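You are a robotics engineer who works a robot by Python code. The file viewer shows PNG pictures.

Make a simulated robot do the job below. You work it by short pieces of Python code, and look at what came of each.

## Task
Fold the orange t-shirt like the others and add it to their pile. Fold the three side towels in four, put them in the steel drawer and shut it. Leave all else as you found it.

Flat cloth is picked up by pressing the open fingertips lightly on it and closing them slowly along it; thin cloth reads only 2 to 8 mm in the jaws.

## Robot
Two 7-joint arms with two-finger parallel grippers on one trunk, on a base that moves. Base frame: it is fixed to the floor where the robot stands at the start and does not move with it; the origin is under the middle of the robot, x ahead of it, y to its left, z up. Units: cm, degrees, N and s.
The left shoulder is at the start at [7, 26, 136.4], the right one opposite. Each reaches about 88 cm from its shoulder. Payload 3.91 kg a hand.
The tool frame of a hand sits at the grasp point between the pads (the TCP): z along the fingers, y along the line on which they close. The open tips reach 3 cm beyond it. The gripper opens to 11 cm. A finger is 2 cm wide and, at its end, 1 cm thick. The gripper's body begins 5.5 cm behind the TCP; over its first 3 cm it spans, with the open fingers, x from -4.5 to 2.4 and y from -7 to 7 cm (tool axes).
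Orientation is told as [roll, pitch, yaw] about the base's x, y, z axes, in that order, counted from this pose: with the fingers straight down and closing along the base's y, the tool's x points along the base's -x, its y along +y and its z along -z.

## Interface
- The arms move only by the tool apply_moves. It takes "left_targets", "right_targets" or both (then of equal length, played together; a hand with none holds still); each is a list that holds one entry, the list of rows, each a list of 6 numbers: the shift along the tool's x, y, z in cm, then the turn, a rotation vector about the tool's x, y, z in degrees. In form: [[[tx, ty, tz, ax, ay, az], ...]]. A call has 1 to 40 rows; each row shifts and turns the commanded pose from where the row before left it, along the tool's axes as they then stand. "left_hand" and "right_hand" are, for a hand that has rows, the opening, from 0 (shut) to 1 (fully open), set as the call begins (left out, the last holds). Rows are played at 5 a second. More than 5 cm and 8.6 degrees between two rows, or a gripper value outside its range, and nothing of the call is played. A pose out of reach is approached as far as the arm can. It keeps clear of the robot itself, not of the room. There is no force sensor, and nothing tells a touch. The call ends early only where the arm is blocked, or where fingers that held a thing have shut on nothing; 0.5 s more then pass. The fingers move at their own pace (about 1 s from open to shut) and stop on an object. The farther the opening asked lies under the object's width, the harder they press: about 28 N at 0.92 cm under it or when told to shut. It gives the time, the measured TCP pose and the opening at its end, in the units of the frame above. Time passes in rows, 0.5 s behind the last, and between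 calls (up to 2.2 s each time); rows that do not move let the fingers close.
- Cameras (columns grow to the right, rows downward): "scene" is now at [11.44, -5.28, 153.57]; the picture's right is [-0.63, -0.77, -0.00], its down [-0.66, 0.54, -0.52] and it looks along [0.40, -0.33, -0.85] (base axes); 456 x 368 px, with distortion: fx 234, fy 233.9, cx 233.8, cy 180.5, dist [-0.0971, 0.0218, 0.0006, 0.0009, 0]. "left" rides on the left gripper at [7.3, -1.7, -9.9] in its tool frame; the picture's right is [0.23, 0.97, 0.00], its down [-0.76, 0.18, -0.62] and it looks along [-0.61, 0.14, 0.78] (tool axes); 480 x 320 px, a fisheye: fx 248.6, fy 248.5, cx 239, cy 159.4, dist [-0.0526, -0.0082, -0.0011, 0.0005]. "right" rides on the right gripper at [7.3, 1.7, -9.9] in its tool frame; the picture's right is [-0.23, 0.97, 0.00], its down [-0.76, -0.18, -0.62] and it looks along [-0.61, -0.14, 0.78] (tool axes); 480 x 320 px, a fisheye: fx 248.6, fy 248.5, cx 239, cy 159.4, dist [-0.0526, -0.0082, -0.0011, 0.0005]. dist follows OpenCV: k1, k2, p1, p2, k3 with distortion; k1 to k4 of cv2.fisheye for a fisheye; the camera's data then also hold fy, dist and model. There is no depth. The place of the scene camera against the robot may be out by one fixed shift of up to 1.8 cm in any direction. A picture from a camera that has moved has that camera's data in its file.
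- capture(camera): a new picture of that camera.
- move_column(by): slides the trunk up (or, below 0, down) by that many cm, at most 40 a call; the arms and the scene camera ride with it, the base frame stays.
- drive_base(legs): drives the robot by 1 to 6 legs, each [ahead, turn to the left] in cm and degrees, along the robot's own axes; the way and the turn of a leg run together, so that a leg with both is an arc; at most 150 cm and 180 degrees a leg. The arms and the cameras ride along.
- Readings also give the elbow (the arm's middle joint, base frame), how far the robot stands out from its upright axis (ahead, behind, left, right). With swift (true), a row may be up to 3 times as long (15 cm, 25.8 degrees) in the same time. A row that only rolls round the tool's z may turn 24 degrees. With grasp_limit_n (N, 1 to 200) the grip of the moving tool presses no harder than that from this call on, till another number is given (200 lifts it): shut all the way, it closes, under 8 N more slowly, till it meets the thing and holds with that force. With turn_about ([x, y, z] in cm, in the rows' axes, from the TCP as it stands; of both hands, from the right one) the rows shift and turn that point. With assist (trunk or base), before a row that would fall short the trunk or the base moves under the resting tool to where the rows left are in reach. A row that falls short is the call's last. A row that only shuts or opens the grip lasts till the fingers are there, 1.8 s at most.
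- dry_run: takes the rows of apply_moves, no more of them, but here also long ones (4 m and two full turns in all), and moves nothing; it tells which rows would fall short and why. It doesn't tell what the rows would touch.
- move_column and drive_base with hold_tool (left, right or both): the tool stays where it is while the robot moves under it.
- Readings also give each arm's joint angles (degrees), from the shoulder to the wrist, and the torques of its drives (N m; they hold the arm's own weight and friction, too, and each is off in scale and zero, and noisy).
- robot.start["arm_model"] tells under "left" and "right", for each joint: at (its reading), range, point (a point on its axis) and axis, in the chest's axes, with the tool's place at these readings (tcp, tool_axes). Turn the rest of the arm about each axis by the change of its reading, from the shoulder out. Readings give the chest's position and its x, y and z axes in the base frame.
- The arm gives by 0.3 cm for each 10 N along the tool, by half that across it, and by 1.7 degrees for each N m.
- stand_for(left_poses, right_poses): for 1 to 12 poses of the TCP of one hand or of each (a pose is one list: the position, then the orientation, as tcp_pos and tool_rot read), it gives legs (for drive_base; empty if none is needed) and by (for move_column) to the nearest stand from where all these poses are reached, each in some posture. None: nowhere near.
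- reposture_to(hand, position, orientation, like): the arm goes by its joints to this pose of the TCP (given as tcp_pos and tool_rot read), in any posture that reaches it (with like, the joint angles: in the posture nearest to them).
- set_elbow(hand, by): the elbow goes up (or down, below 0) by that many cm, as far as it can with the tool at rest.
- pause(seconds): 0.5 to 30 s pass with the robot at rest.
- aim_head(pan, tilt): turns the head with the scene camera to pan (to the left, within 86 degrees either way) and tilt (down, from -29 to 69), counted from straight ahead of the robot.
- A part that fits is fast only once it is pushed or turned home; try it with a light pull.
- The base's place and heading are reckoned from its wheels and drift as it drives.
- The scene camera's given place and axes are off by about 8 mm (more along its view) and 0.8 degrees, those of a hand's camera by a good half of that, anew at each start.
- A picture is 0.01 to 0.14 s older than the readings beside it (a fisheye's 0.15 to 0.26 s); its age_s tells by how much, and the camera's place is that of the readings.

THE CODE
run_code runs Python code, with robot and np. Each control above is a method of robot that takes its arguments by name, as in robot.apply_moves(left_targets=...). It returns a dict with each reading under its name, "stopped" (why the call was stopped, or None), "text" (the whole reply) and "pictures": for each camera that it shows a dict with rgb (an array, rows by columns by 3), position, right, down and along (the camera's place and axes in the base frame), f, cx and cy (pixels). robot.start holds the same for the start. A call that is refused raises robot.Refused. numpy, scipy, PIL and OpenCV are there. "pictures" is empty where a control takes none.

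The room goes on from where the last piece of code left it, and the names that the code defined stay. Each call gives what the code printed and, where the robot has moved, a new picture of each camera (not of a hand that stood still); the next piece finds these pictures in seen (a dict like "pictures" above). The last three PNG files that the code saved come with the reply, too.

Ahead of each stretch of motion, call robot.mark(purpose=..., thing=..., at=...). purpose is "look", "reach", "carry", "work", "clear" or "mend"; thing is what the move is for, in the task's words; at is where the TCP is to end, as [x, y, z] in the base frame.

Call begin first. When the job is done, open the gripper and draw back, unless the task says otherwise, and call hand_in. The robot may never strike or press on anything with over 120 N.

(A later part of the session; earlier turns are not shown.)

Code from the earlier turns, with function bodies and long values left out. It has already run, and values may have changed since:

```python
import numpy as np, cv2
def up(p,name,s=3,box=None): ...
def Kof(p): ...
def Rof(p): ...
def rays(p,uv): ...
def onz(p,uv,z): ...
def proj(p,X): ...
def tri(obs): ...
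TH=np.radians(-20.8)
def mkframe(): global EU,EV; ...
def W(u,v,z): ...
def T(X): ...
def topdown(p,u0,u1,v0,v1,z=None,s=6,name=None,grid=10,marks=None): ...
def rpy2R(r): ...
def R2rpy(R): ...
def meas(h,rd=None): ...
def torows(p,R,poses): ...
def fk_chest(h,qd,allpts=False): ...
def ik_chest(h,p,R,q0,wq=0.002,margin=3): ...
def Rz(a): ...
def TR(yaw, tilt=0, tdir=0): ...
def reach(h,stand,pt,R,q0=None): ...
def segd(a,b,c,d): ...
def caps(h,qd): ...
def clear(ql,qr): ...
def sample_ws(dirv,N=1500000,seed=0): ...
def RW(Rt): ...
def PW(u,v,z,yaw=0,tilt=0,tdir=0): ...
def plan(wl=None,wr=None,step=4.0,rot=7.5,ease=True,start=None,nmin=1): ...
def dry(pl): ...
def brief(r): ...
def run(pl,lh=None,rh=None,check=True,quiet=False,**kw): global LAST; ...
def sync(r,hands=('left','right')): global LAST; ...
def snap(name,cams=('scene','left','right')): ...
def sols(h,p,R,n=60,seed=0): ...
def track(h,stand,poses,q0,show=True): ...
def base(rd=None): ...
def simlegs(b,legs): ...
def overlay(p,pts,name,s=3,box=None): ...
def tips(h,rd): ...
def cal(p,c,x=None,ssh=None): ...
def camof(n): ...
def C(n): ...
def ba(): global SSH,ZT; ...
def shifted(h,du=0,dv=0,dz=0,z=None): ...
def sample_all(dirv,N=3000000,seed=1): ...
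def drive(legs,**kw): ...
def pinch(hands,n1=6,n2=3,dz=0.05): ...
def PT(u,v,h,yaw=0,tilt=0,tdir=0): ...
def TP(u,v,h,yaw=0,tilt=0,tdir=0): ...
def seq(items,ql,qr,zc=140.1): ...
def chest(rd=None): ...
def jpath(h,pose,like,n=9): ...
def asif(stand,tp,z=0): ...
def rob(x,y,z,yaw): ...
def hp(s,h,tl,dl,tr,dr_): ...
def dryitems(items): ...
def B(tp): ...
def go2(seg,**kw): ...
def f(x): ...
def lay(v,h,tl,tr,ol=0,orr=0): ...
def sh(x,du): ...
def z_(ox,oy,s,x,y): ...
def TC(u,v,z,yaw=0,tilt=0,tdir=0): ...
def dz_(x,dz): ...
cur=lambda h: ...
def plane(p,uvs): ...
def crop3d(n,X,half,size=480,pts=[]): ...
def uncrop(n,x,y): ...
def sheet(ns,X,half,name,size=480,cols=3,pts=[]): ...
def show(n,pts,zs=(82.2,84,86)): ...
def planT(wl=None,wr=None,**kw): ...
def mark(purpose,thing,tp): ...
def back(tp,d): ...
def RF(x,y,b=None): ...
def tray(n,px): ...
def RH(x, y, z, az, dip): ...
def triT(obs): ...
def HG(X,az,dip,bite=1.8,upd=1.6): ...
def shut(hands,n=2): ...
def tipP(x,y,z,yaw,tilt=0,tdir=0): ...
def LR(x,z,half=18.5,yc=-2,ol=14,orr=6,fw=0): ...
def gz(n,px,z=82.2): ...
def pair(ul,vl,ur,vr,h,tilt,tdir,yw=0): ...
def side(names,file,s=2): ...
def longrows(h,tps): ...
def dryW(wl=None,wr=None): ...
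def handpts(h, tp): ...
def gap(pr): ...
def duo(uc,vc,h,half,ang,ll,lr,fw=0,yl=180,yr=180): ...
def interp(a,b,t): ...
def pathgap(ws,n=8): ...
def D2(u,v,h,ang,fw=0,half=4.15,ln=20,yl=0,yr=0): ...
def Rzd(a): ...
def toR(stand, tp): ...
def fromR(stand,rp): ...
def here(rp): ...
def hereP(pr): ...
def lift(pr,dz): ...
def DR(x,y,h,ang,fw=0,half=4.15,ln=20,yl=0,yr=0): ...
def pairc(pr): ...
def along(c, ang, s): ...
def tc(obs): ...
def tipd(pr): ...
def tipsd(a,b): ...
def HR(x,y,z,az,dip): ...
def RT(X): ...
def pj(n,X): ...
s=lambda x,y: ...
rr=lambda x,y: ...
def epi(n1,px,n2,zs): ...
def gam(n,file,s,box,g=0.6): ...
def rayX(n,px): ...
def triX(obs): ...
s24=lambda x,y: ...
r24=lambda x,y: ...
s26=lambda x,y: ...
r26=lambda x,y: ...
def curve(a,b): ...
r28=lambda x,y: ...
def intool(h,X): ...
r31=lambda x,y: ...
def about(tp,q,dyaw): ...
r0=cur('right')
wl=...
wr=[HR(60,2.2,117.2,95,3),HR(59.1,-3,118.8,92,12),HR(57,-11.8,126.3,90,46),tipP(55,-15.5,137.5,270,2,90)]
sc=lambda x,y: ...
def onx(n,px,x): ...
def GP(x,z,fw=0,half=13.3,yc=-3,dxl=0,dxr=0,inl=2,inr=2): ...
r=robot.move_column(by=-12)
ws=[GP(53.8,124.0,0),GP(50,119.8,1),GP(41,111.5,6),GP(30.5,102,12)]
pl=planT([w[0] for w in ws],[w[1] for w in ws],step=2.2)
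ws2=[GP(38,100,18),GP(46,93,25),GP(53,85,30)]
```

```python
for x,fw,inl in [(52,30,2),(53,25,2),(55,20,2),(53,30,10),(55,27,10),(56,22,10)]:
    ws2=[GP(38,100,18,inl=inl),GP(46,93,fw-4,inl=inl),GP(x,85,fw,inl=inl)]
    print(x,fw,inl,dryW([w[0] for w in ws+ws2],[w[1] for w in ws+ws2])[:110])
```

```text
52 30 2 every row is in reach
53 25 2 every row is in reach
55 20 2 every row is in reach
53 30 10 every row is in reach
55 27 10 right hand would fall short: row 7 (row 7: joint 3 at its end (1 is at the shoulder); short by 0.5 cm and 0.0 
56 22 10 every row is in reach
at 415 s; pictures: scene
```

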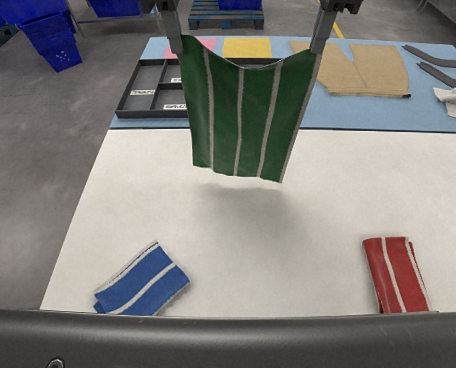

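```python
ws=[GP(54.3,125.2,0),GP(52.6,122.6,0),GP(49,118.8,1),GP(40.5,111,6),GP(30.5,102,12)]
pl=planT([w[0] for w in ws],[w[1] for w in ws],step=2.2); print(len(pl['left']))
r=run(pl)
snap('g37')
side(['g37l','g37r'],'a.png',2)
gam('g37s','b.png',4,(120,100,360,330),0.75)
```

```text
19
t 419.4 stop None | base [89.98, 62.55, -19.9] chest 130.5
 left uvz [ 92.39 101.21 101.99] err [ 0.13 -0.   -0.11] 0.1deg w 0.20 elb [104. 120. 143.] q [ 111    8 -125  135  -45    4  -62]
 right uvz [ 93.21  74.53 104.17] err [ 0.1  -0.01  0.02] 0.1deg w 0.17 elb [103.  55. 144.] q [ 114   20 -125  140  -50    6  -68]
at 420 s; pictures: scene, right, left, a.png, b.png
```

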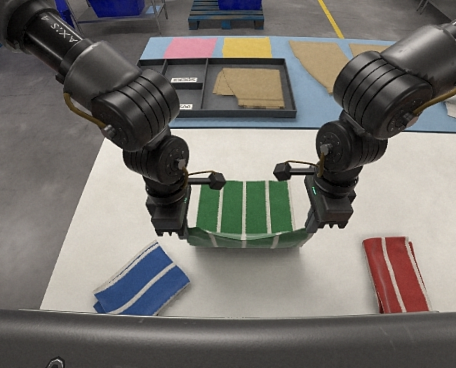

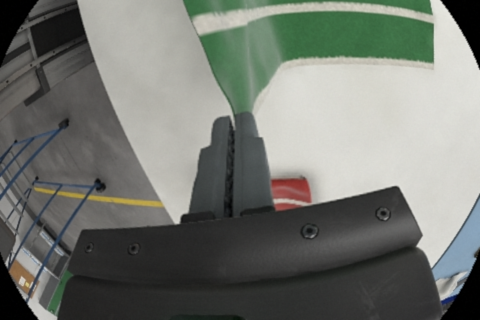

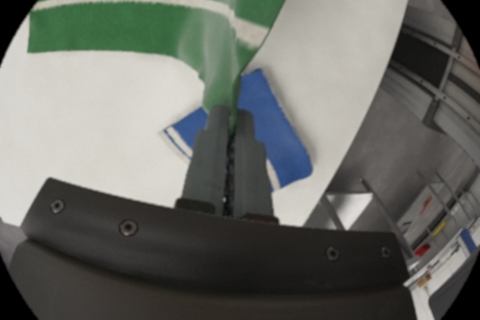

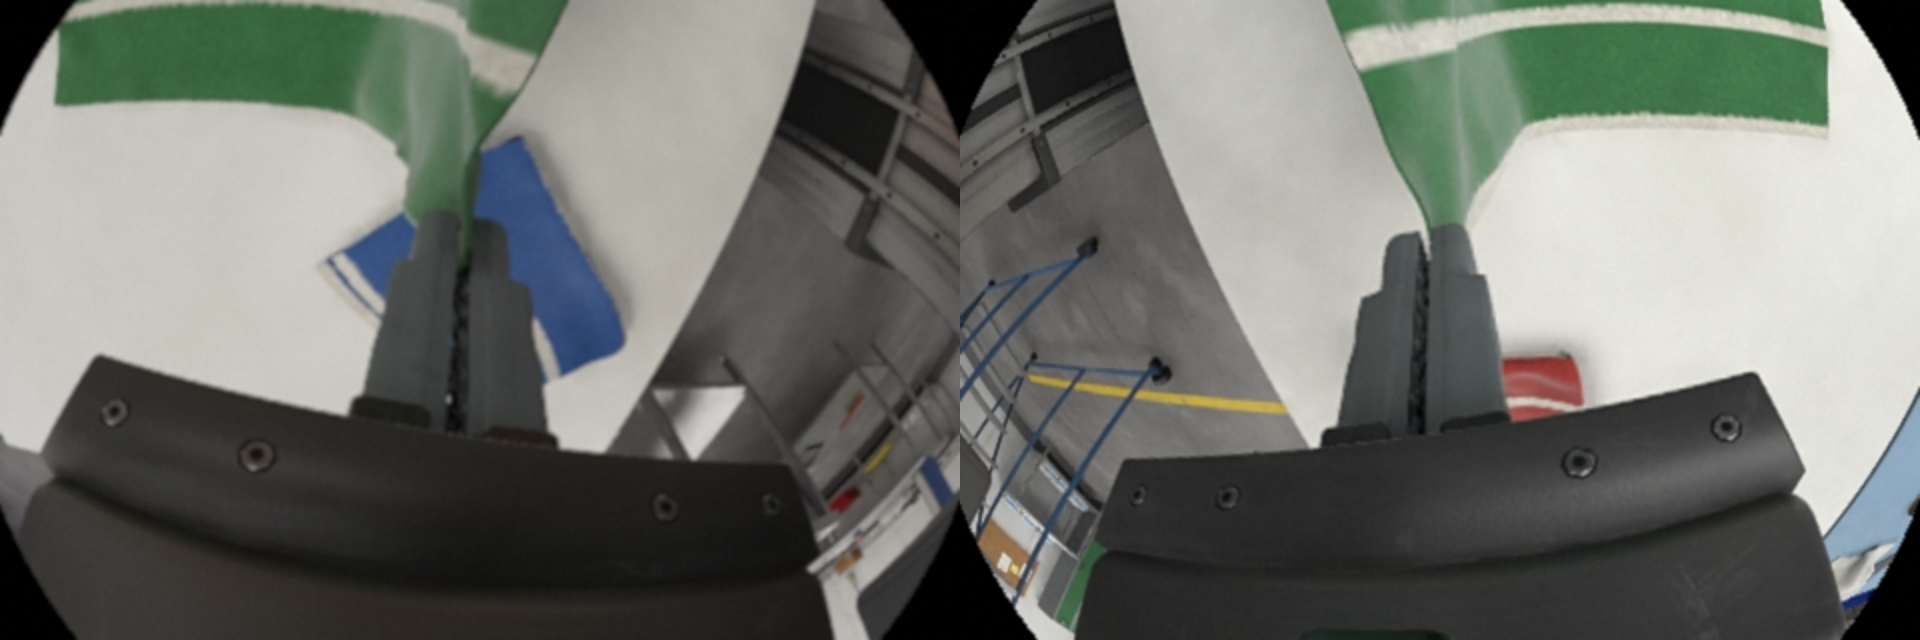

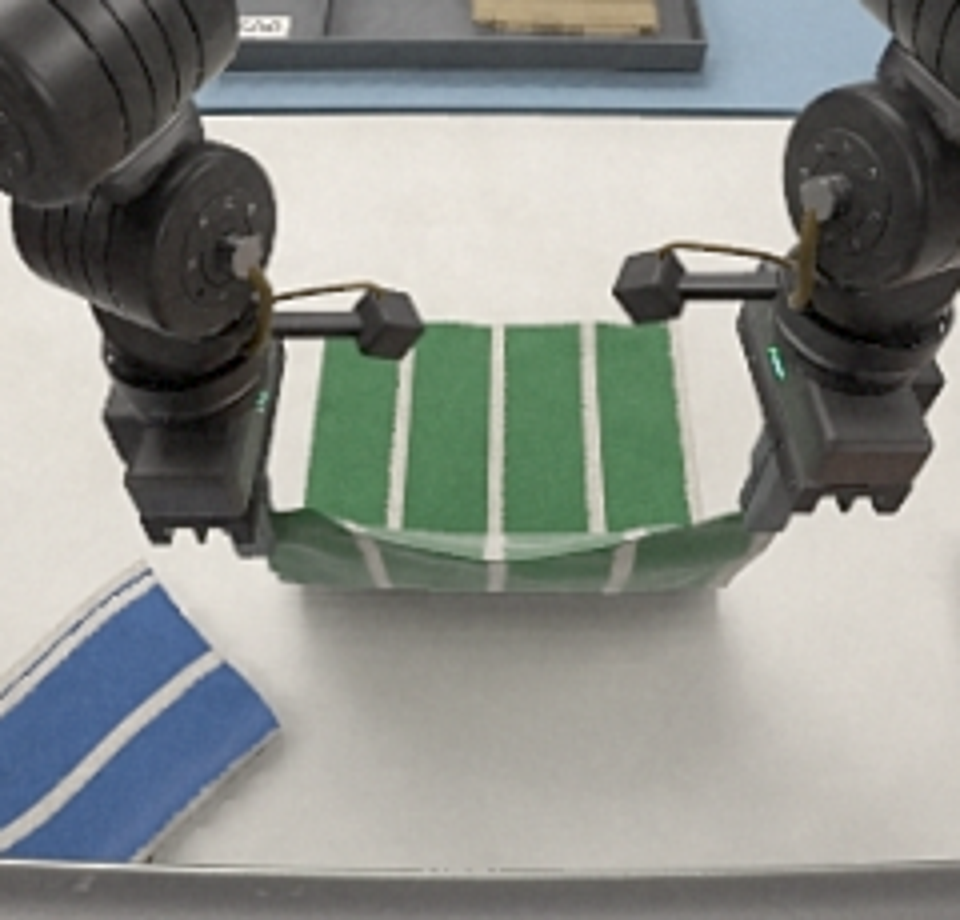

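```python
Cc=gz('g37l',(55/2-.5,105/2-.5)); Dc=gz('g37r',((1828-960)/2-.5,139/2-.5))
print('C',RT(Cc),'D',RT(Dc),np.linalg.norm(Cc-Dc))
sc=lambda x,y:('g37s',(120+x/4-.5,100+y/4-.5))
print('scene D',RT(gz(*sc(680,322))),'s2',RT(gz(*sc(498,324))),'s3',RT(gz(*sc(588,322))), 'left edge',RT(gz(*sc(324,345))),RT(gz(*sc(306,500))))
print('edges',RT(gz('g37l',(300/2,108/2))),RT(gz('g37r',((1580-960)/2,131/2))))
print('s1 end',RT(gz('g37l',(64/2,14/2))),'s3 end',RT(gz('g37r',((1826-960)/2,40/2))))
```

```text
C [54.7   9.99 82.2 ] D [ 54.3  -18.95  82.2 ] 28.940281162349862
scene D [ 54.57 -18.82  82.2 ] s2 [54.4  -3.88 82.2 ] s3 [ 54.58 -11.24  82.2 ] left edge [52.42 10.19 82.2 ] [39.15 10.54 82.2 ]
edges [36.31 11.14 82.2 ] [ 35.35 -18.65  82.2 ]
s1 end [54.32  3.59 82.2 ] s3 end [ 54.46 -11.52  82.2 ]
at 420 s; pictures: none, as the robot has not moved
```

```python
def tipL(x,y,z,fw,inw,yaw,s):
    a=np.array([-fw,-s*inw]);t=np.linalg.norm(a);d=np.degrees(np.arctan2(a[1],a[0]))
    return tipP(x,y,z,yaw,t,d)
def FP(xl,xr,z,fw,yl=9.0,yr=-17.75,inw=4): return tipL(xl,yl,z,fw,inw,90,1),tipL(xr,yr,z,fw,inw,270,-1)
fin=FP(51.9,53.55,83.3,27)
ws=[GP(37.5,100,17,yc=-3.7,inl=3,inr=3),GP(45,94,23,yc=-4.3,inl=4,inr=4),FP(49.6,51.2,86.6,27),fin]
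pl=planT([w[0] for w in ws],[w[1] for w in ws],step=2.2); print(len(pl['left']),dry(pl),pathgap([(cur('left'),cur('right'))]+ws))
mark('work','green side towel',fin[1])
r=run(pl)
snap('g38')
side(['g38l','g38r'],'a.png',2)
gam('g38s','b.png',4,(120,100,360,330),0.75)
```

```text
16 every row is in reach 7.0
t 423.3 stop None | base [89.98, 62.55, -19.9] chest 130.5
 left uvz [115.13 100.35  85.74] err [ 0.11 -0.11 -0.23] 0.5deg w 0.20 elb [105. 110. 122.] q [  81   -8 -141   41  -58   53 -123]
 right uvz [117.14  73.27  85.84] err [ 0.05 -0.06 -0.13] 0.3deg w 0.17 elb [106.  68. 122.] q [  80   -2 -144   38  -62   56 -135]
at 423 s; pictures: scene, right, left, a.png, b.png
```

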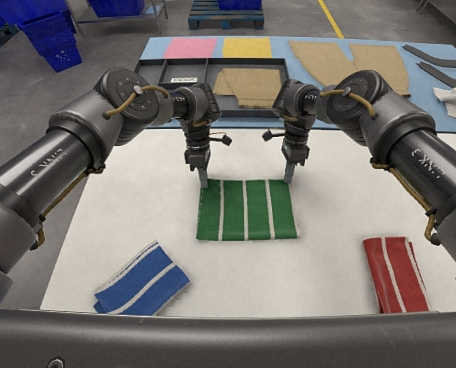

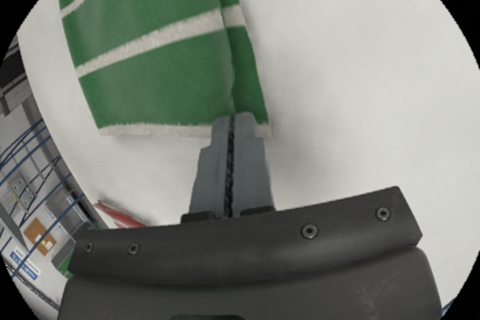

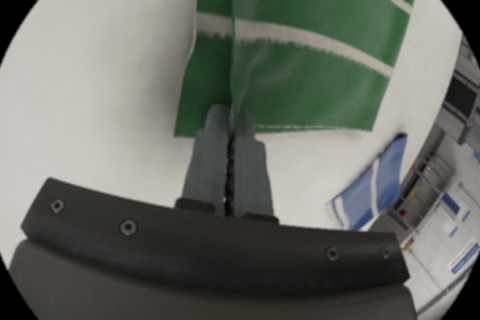

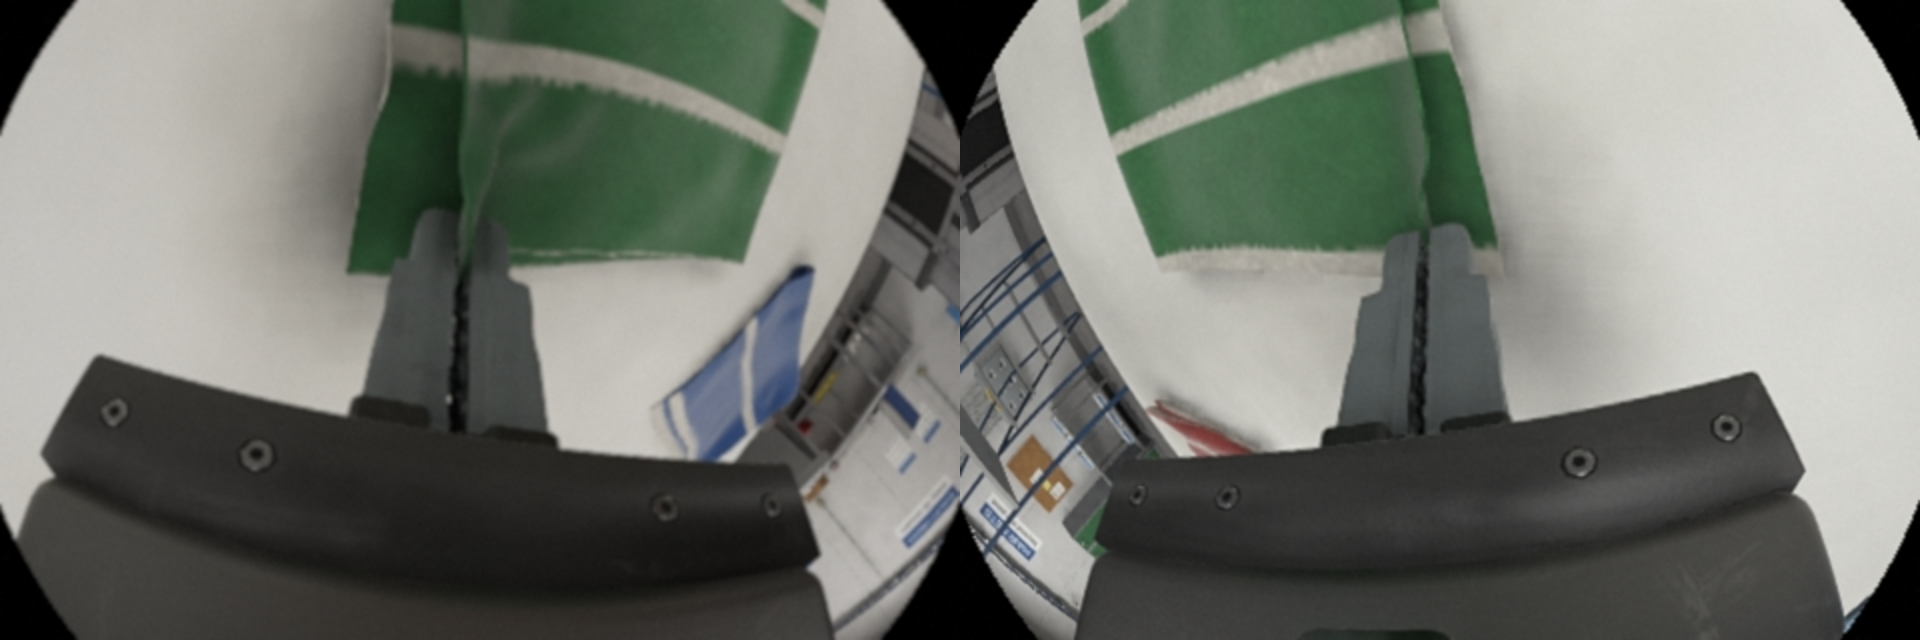

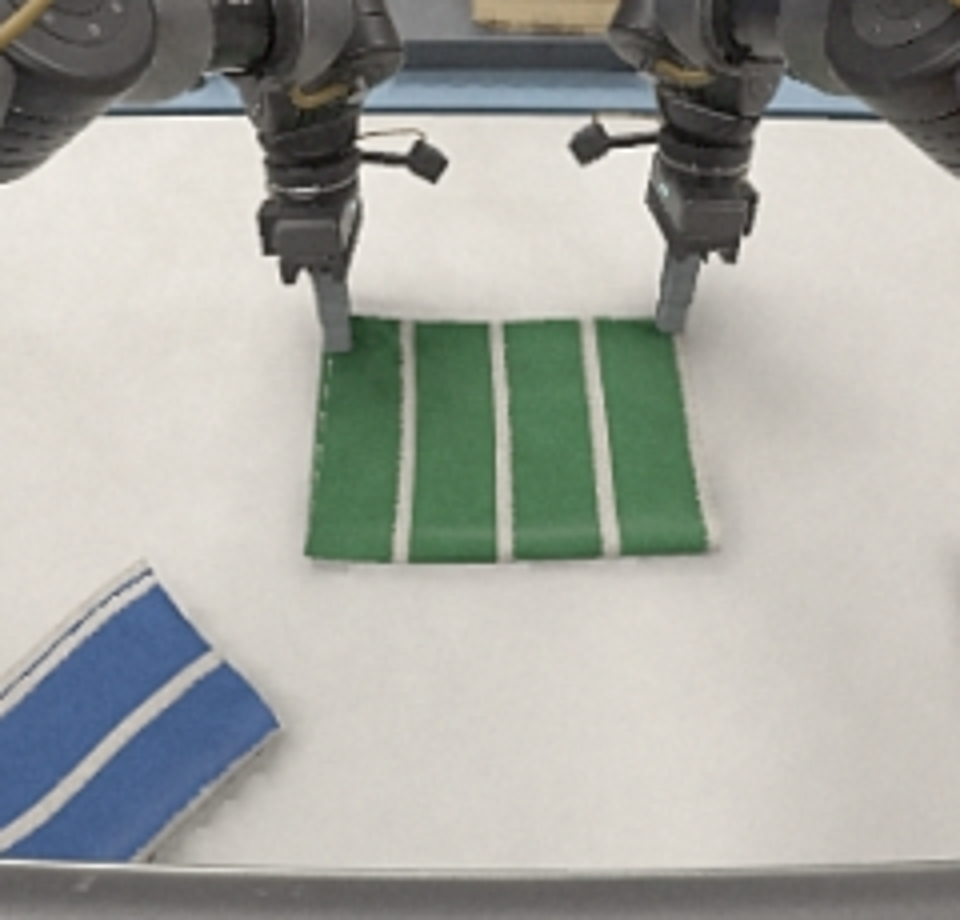

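```python
print('C',RT(gz('g38l',(348/2-.5,273/2-.5))),'D',RT(gz('g38r',((1503-960)/2-.5,275/2-.5))))
print('rimL',RT(gz('g38l',(744/2-.5,262/2-.5),82.8)),'rimR',RT(gz('g38r',((1162-960)/2-.5,268/2-.5),82.8)))
print('top s1',RT(gz('g38l',(465/2,55/2),84.6)),'low s1',RT(gz('g38l',(392/2,45/2))))
print('top s3',RT(gz('g38r',((1405-960)/2,38/2),83.3)),'low s3',RT(gz('g38r',((1447-960)/2,30/2))))
for h in ('left','right'):
    p,R=meas(h); print(h,RT(T(p+3*R[:,2])))
# candidates for the midline pinch
for xc,ang in [(44.6,180),(44.6,176)]:
    pr=DR(xc,-4.4,0.07,ang,0,7.0,9)
    print([ (RT(p[0]+3*p[1][:,2]).round(1)) for p in pr],gap(pr),[np.round(toR(base(),p)[1][:,0],2) for p in pr])
```

```text
C [54.91 10.2  82.2 ] D [ 55.19 -18.9   82.2 ]
rimL [34.78 10.46 82.8 ] rimR [ 34.42 -19.4   82.8 ]
top s1 [53.76  3.66 84.6 ] low s1 [54.52  3.8  82.2 ]
top s3 [ 54.4  -11.34  83.3 ] low s3 [ 55.01 -11.37  82.2 ]
left [52.02  8.89 83.07]
right [ 53.6  -17.83  83.17]
[array([37.6, -4.4, 82.1]), array([51.6, -4.4, 82.1])] 3.1428767856146034 [array([0.99, 0.  , 0.16]), array([ 0.99,  0.  , -0.16])]
[array([37.6, -3.9, 82.1]), array([51.6, -4.9, 82.1])] 3.1428767856145816 [array([ 0.99, -0.07,  0.16]), array([ 0.99, -0.07, -0.16])]
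at 423 s; pictures: none, as the robot has not moved
```

```python
a1=FP(52.0,54.1,83.3,27)
a2=FP(52.6,54.8,83.6,27,yl=11.0,yr=-19.8)
a3=FP(53.2,55.2,85.2,26,yl=12.4,yr=-21.0)
hov=DR(45.3,-4.4,6.0,180,0,7.3,9)
m1=(interp(a3[0],hov[0],0.15),interp(a3[1],hov[1],0.15)); m1=lift(m1,3.0)
m2=(interp(a3[0],hov[0],0.6),interp(a3[1],hov[1],0.6)); m2=lift(m2,3.0)
# keep the hands apart until they are staggered
ey=np.array([-np.sin(np.radians(base()[2])),np.cos(np.radians(base()[2])),0]); ex=np.array([ey[1],-ey[0],0])
m2=((m2[0][0]+ey*2.0-ex*2.5,m2[0][1]),(m2[1][0]-ey*2.0+ex*0.5,m2[1][1]))
ws=[a1,a2,a3,m1,m2,hov]
print([pathgap([a,b]) for a,b in zip(ws[:-1],ws[1:])])
pin=DR(45.3,-4.4,0.07,180,0,7.3,9)
print(dryW([w[0] for w in ws+[pin]],[w[1] for w in ws+[pin]]))
```

```text
[8.0, 12.0, 11.5, 7.7, 0.9]
right hand would fall short: row 2 (row 2: joint 3 at its end (1 is at the shoulder); short by 1.2 cm and 0.0 degrees; another posture of the arm reaches the last pose; with assist the robot looks for a place from which the rows are in reach)
at 423 s; pictures: scene
```

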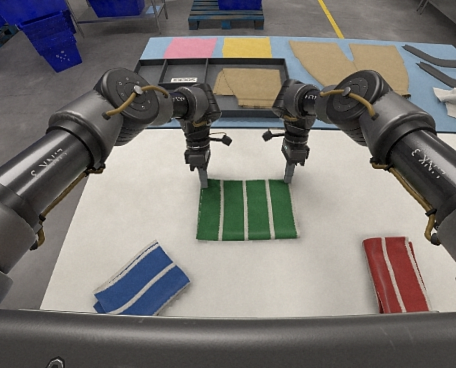

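```python
a1=FP(52.0,54.0,83.3,26)
a2=FP(52.4,54.4,83.6,23,yl=11.0,yr=-19.8,inw=6)
a3=FP(52.8,54.6,85.2,19,yl=12.4,yr=-21.0,inw=7)
def sh(tp,dx=0,dy=0,dz=0): return (tp[0]+ex*dx+ey*dy+np.array([0,0,dz]),tp[1])
m1=(sh(interp(a3[0],hov[0],0.18),0,1.5,3),sh(interp(a3[1],hov[1],0.18),0,-1.5,3))
m2=(sh(interp(a3[0],hov[0],0.62),-3.5,3,2.5),sh(interp(a3[1],hov[1],0.62),0.5,-3,2.5))
m3=(sh(interp(a3[0],hov[0],0.93),-1.8,1.8,1),sh(interp(a3[1],hov[1],0.93),0.5,-1.8,1))
ws=[a1,a2,a3,m1,m2,m3,hov]
print([pathgap([a,b]) for a,b in zip(ws[:-1],ws[1:])])
print(dryW([w[0] for w in ws+[pin]],[w[1] for w in ws+[pin]]))
```

```text
[8.0, 12.9, 14.7, 9.9, 3.4, 3.7]
every row is in reach
at 423 s; pictures: scene
```

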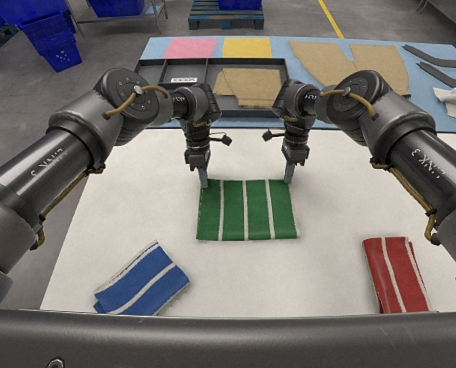

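```python
mark('clear','green side towel',a3[1])
pl=planT([a1[0],a2[0],a3[0]],[a1[1],a2[1],a3[1]],step=1.2,rot=3,ease=False)
pl={h:[pl[h][0]]+pl[h] for h in pl}
r=run(pl,lh=1.6,rh=1.6)
snap('g39')
gam('g39s','b.png',4,(120,100,360,330),0.75)
side(['g39l','g39r'],'a.png',2)
```

```text
t 425.0 stop None | base [89.98, 62.55, -19.9] chest 130.5
 left uvz [115.64 103.92  87.86] err [ 0.16 -0.11 -0.15] 0.4deg w 1.60 elb [106. 119. 125.] q [  85    6 -124   61  -60   31 -122]
 right uvz [117.83  69.83  87.92] err [ 0.02 -0.11 -0.09] 0.3deg w 1.56 elb [106.  59. 126.] q [  85   13 -128   57  -62   34 -132]
at 425 s; pictures: scene, right, left, b.png, a.png
```

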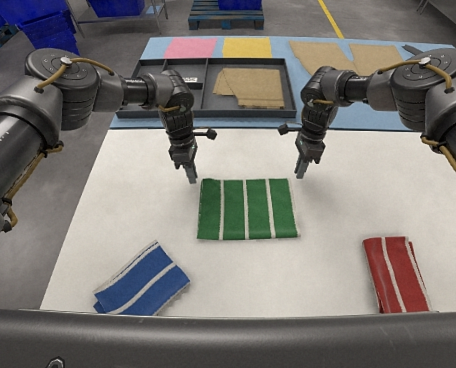

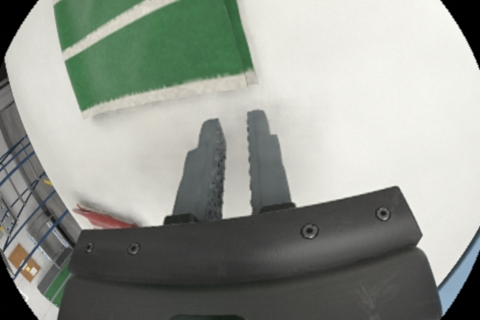

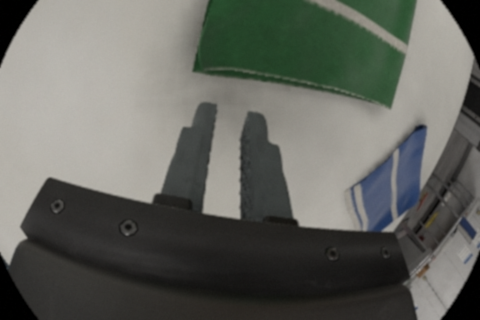

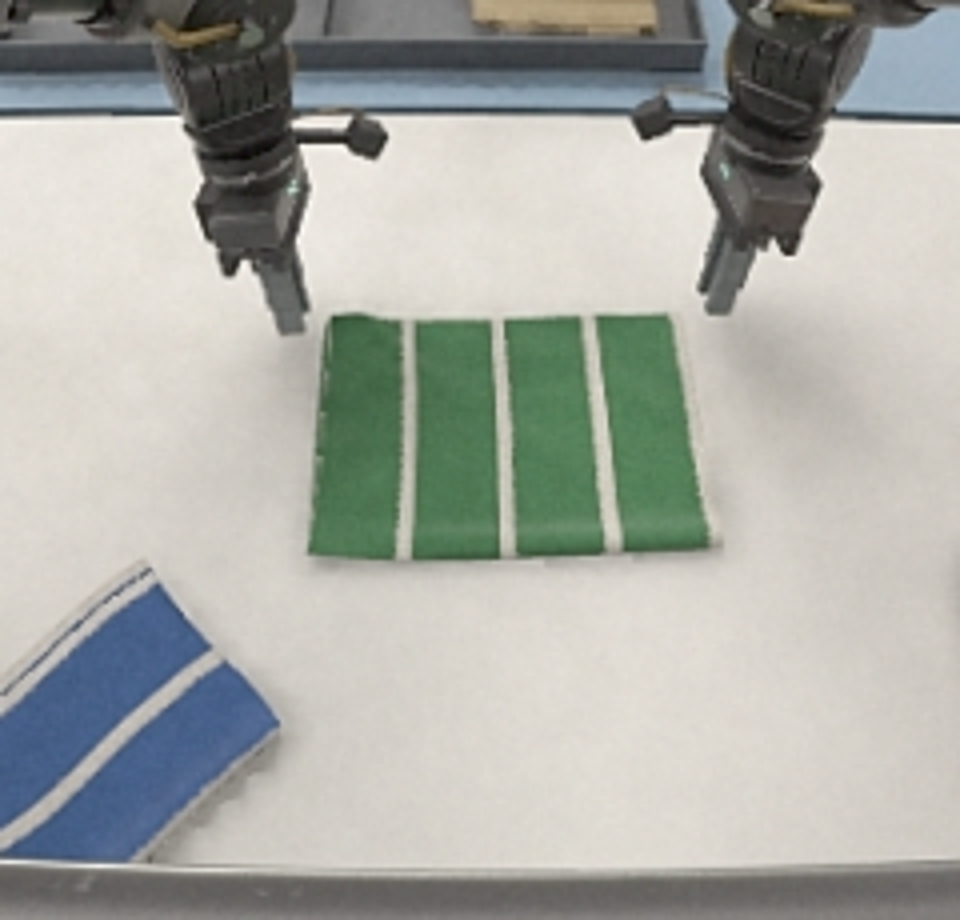

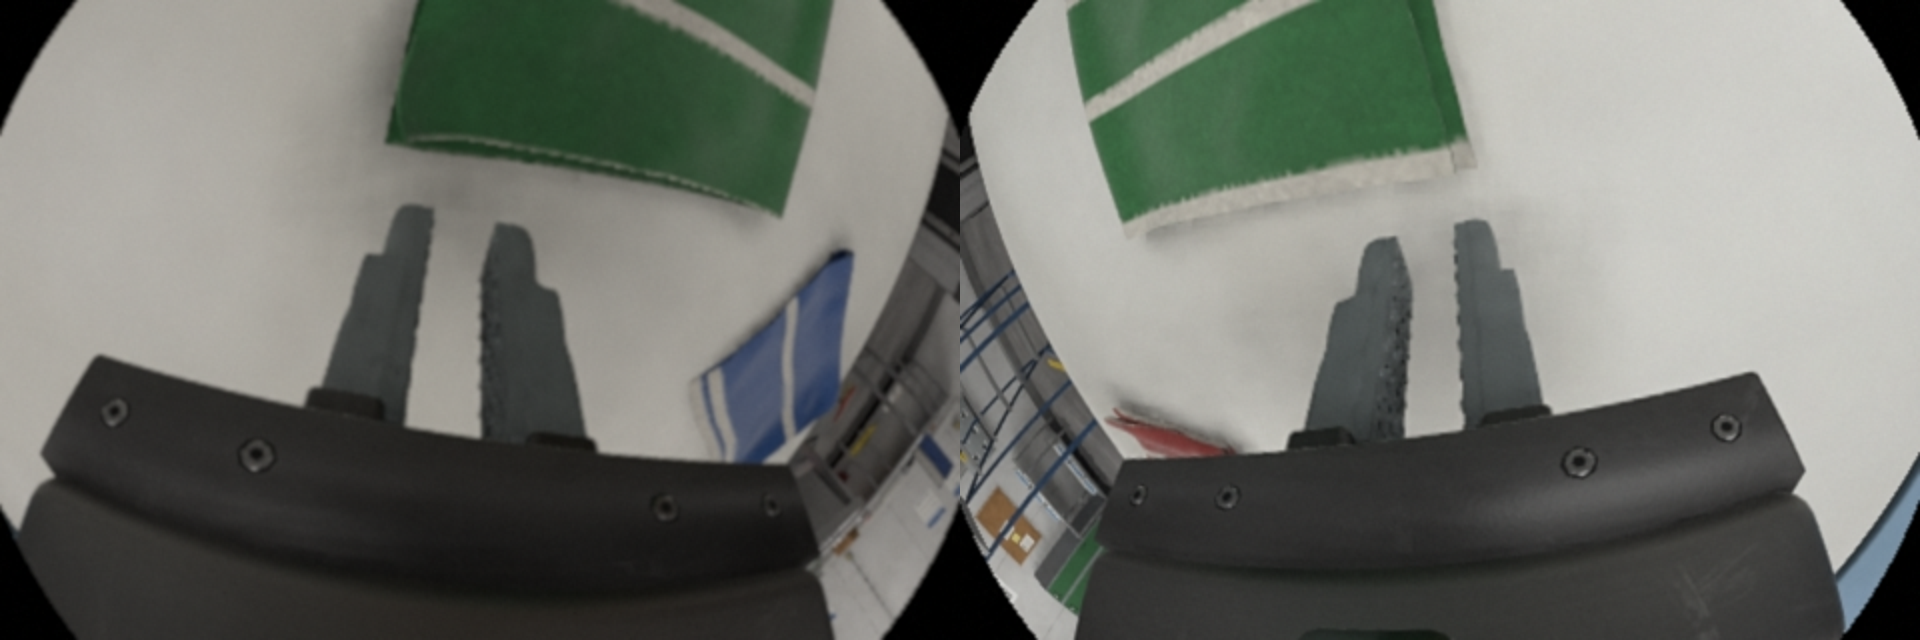

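```python
L=lambda x,y,z=82.2:RT(gz('g39l',(x/2-.5,y/2-.5),z)).round(2); Rr=lambda x,y,z=82.2:RT(gz('g39r',((x-960)/2-.5,y/2-.5),z)).round(2)
print('C',L(386,143),'B',L(402,140,82.9),'rimL',L(783,217,82.8))
print('D',Rr(1478,168),'A',Rr(1455,171,82.5),'rimR',Rr(1126,238,82.8))
sc=lambda x,y,z=82.2:RT(gz('g39s',(120+x/4-.5,100+y/4-.5),z)).round(2)
print('scene',sc(328,317),sc(683,314),sc(307,554,82.8),sc(724,548,82.8),'mid',sc(499,320),sc(509,557,82.8))
```

```text
C [54.85 10.29 82.2 ] B [54.54 10.   82.9 ] rimL [34.56 10.32 82.8 ]
D [ 55.46 -19.31  82.2 ] A [ 54.76 -19.25  82.5 ] rimR [ 34.47 -19.6   82.8 ]
scene [55.09 10.06 82.2 ] [ 55.33 -19.17  82.2 ] [34.84 10.04 82.8 ] [ 35.17 -19.43  82.8 ] mid [54.77 -3.97 82.2 ] [34.64 -4.17 82.8 ]
at 425 s; pictures: none, as the robot has not moved
```

```python
hov=DR(45.2,-4.6,5.0,180,0,7.25,9); pin=DR(45.2,-4.6,0.07,180,0,7.25,9); pre=DR(45.2,-4.6,1.6,180,0,7.25,9)
m1=(sh(interp(a3[0],hov[0],0.18),0,1.5,3),sh(interp(a3[1],hov[1],0.18),0,-1.5,3))
m2=(sh(interp(a3[0],hov[0],0.62),-3.5,3,3),sh(interp(a3[1],hov[1],0.62),0.5,-3,3))
m3=(sh(interp(a3[0],hov[0],0.93),-1.8,1.8,1.5),sh(interp(a3[1],hov[1],0.93),0.5,-1.8,1.5))
ws=[m1,m2,m3,hov,pre]
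pl=planT([w[0] for w in ws],[w[1] for w in ws],step=2.5); 
print(len(pl['left']),min(gap(((T(a[0]),Rz(-np.degrees(TH))@a[1]),(T(b[0]),Rz(-np.degrees(TH))@b[1]))) for a,b in zip(pl['left'],pl['right'])))
mark('reach','green side towel',pin[1])
r=run(pl,lh=7,rh=7)
snap('g40')
side(['g40l','g40r'],'a.png',2)
```

```text
16 3.635756243262431
t 428.8 stop None | base [89.98, 62.55, -19.9] chest 130.5
 left uvz [99.51 86.4  86.4 ] err [ 0.06 -0.02 -0.16] 0.3deg w 7.04 elb [104. 106. 123.] q [  80  -13 -118   97  -69  -21   20]
 right uvz [114.96  86.52  86.49] err [ 0.07 -0.14 -0.07] 0.3deg w 6.94 elb [106.  70. 123.] q [  80   -3 -114   59  -69   11  -26]
at 429 s; pictures: scene, right, left, a.png
```

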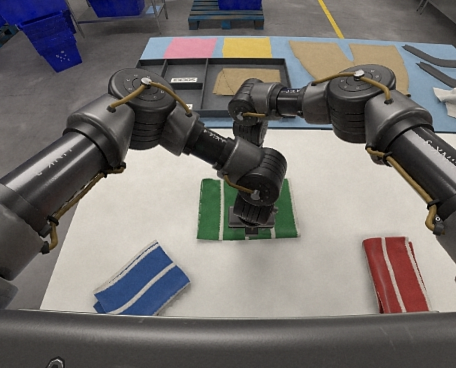

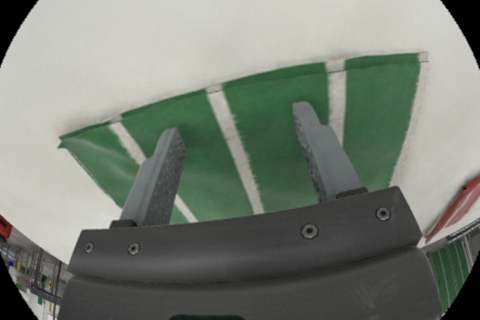

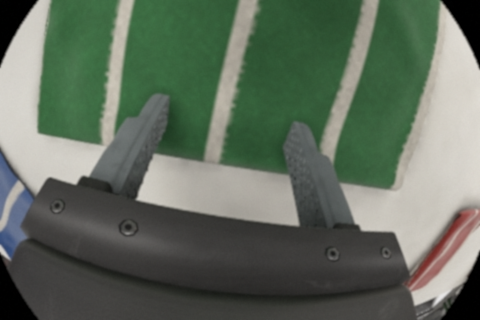

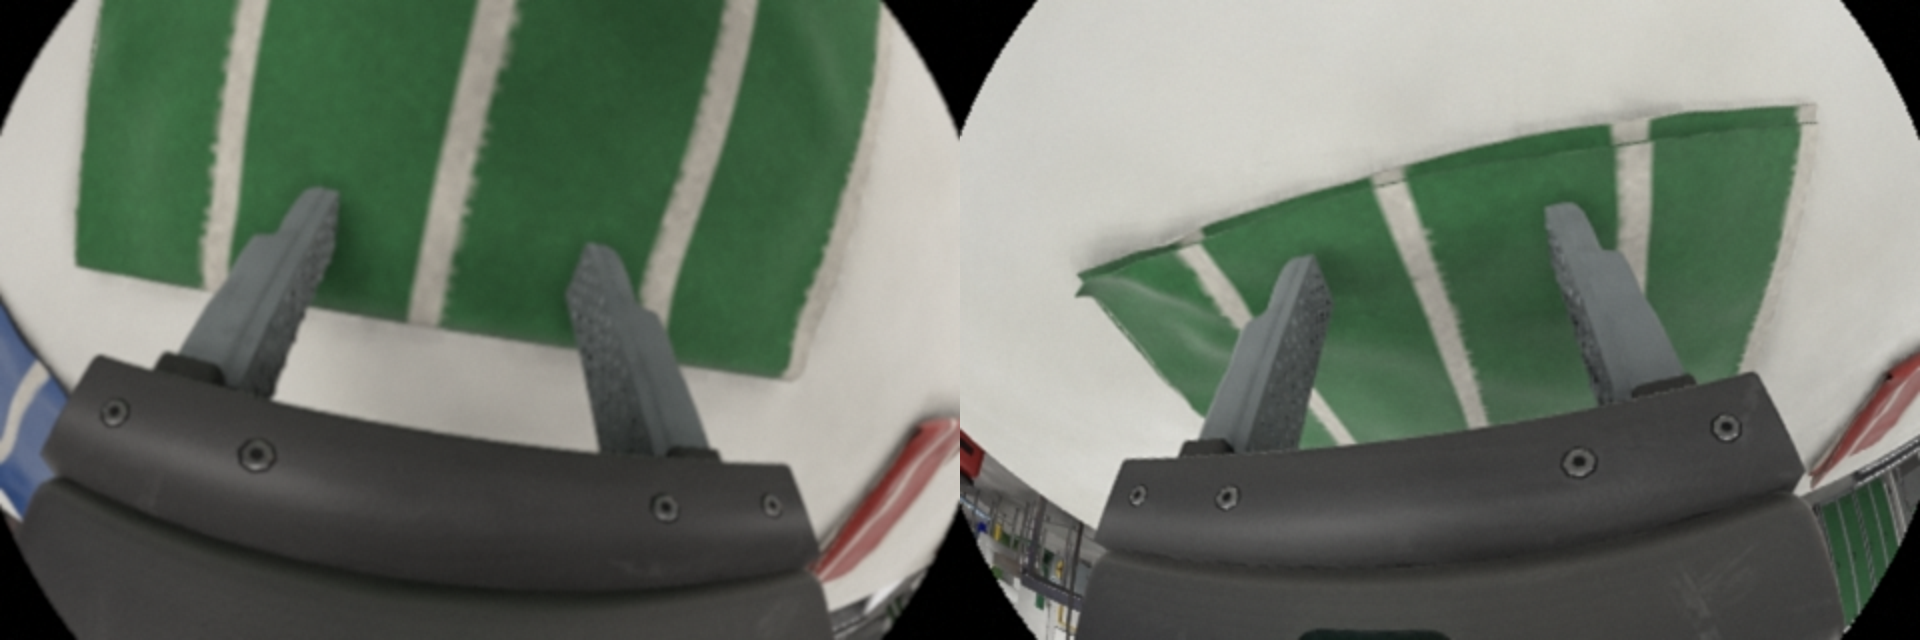

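```python
print('far edge',RT(gz('g40r',((1390-960)/2,184/2),82.5)),RT(gz('g40r',((1390-960)/2,172/2),82.2)),'rim',RT(gz('g40l',(425/2,323/2),82.9)))
pl=planT([pin[0]],[pin[1]],step=0.6,nmin=3)
r=run(pl)
r=pinch(['left','right'])
snap('g41')
side(['g41l','g41r'],'a.png',2)
```

```text
far edge [54.61 -3.96 82.5 ] [54.84 -4.01 82.2 ] rim [34.92 -4.16 82.9 ]
t 429.7 stop None | base [89.98, 62.55, -19.9] chest 130.6
 left uvz [99.56 86.42 85.31] err [0.11 0.   0.28] 0.4deg w 7.04 elb [104. 106. 122.] q [  78  -13 -118   95  -68  -22   19]
 right uvz [114.89  86.52  85.34] err [-0.   -0.14  0.31] 0.1deg w 6.94 elb [106.  70. 122.] q [  79   -4 -115   57  -68   11  -27]
t 435.9 stop None | base [89.98, 62.55, -19.9] chest 130.5
 left uvz [99.48 86.35 85.31] err [ 0.03 -0.06  0.28] 0.3deg w 0.54 elb [104. 106. 122.] q [  78  -13 -118   95  -68  -22   19]
 right uvz [114.93  86.63  85.34] err [ 0.04 -0.03  0.31] 0.5deg w 0.58 elb [106.  70. 122.] q [  79   -3 -114   57  -68   11  -27]
t 436.6 stop None | base [89.98, 62.55, -19.9] chest 130.5
 left uvz [99.49 86.35 85.31] err [ 0.04 -0.07  0.23] 0.3deg w 0.54 elb [104. 106. 122.] q [  78  -13 -118   95  -68  -22   19]
 right uvz [114.94  86.66  85.35] err [0.05 0.01 0.27] 0.2deg w 0.48 elb [106.  70. 122.] q [  79   -4 -115   57  -68   11  -27]
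at 437 s; pictures: scene, right, left, a.png
```

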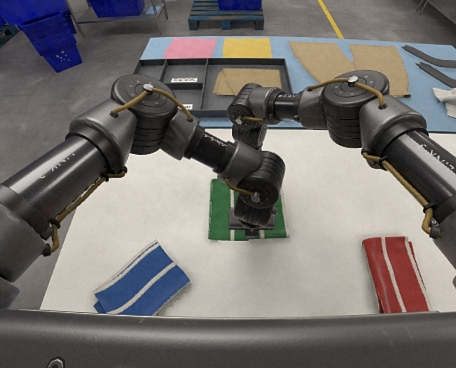

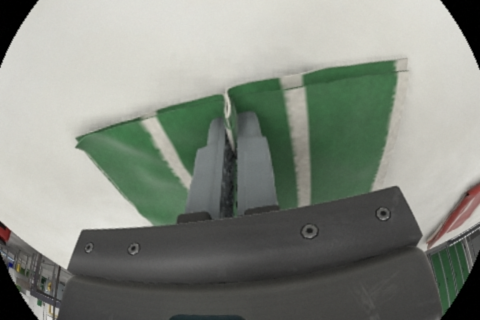

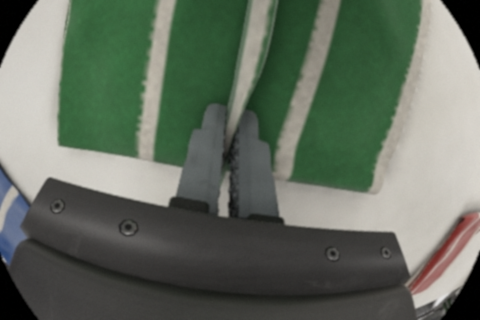

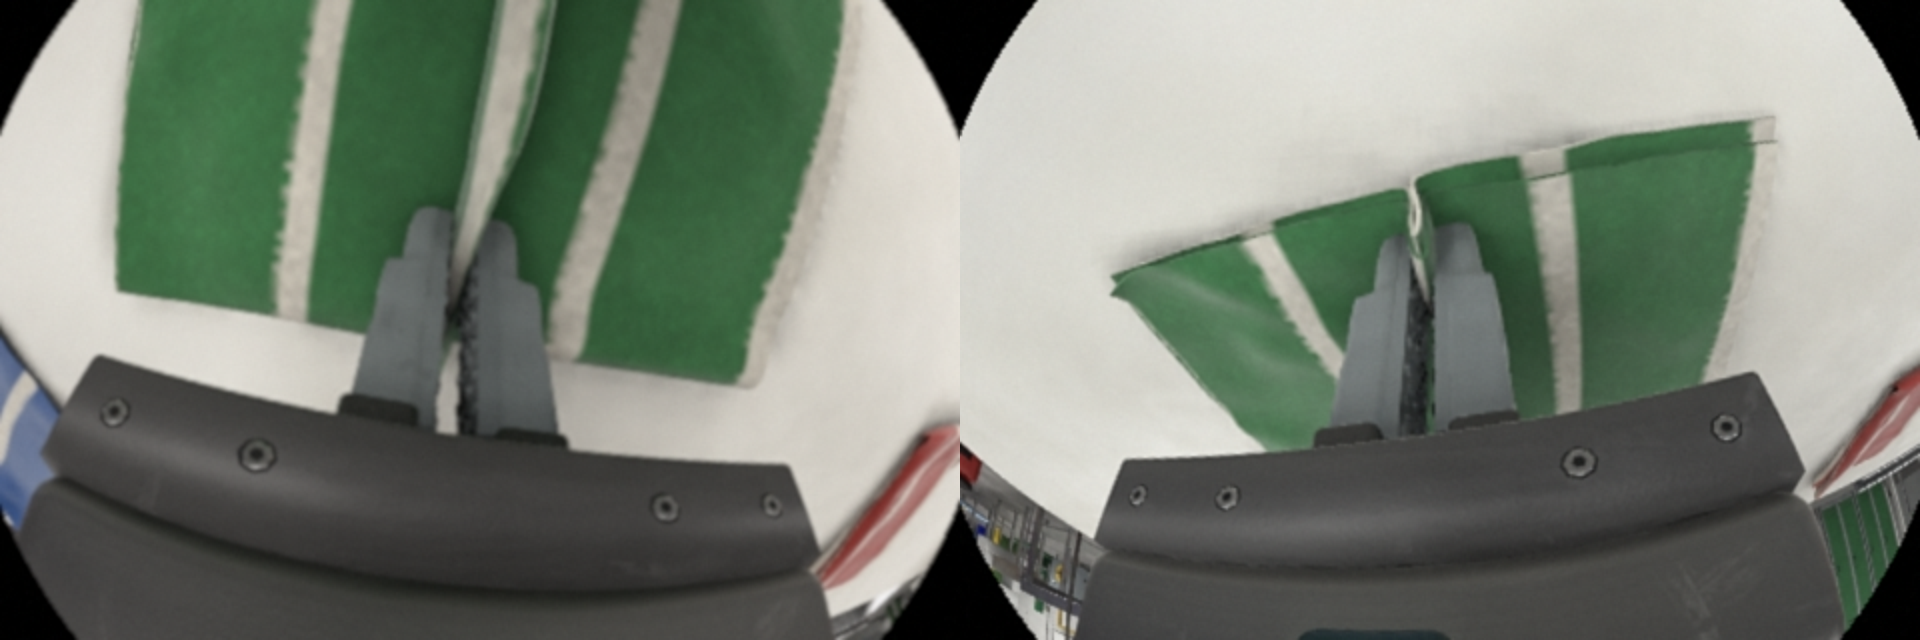

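```python
ws=[DR(45.2,-4.6,5,180,0,7.25,9),DR(45,-4.4,12,176,0,7.25,9),DR(44,-3,16,150,0,7.25,9),DR(42.5,-1,18,118,0,7.25,9),DR(41,1,19,90,0,7.25,9)]
pl=planT([w[0] for w in ws],[w[1] for w in ws],step=2.5,rot=6.5); print(len(pl['left']),dry(pl),pathgap(ws))
mark('work','green side towel',ws[-1][1])
r=run(pl)
snap('g42')
side(['g42l','g42r'],'a.png',2)
gam('g42s','b.png',4,(120,100,360,330),0.75)
```

```text
21 every row is in reach 3.1
t 441.2 stop None | base [89.98, 62.55, -19.9] chest 130.4
 left uvz [102.98  99.77 103.8 ] err [ 0.22 -0.02 -0.16] 0.1deg w 0.51 elb [105. 126. 137.] q [ 102   19 -107  124  -64    0  -76]
 right uvz [103.19  84.2  103.95] err [ 0.19 -0.15 -0.01] 0.6deg w 0.48 elb [106.  57. 136.] q [  99   16 -103  121  -68    1  104]
at 441 s; pictures: scene, right, left, a.png, b.png
```

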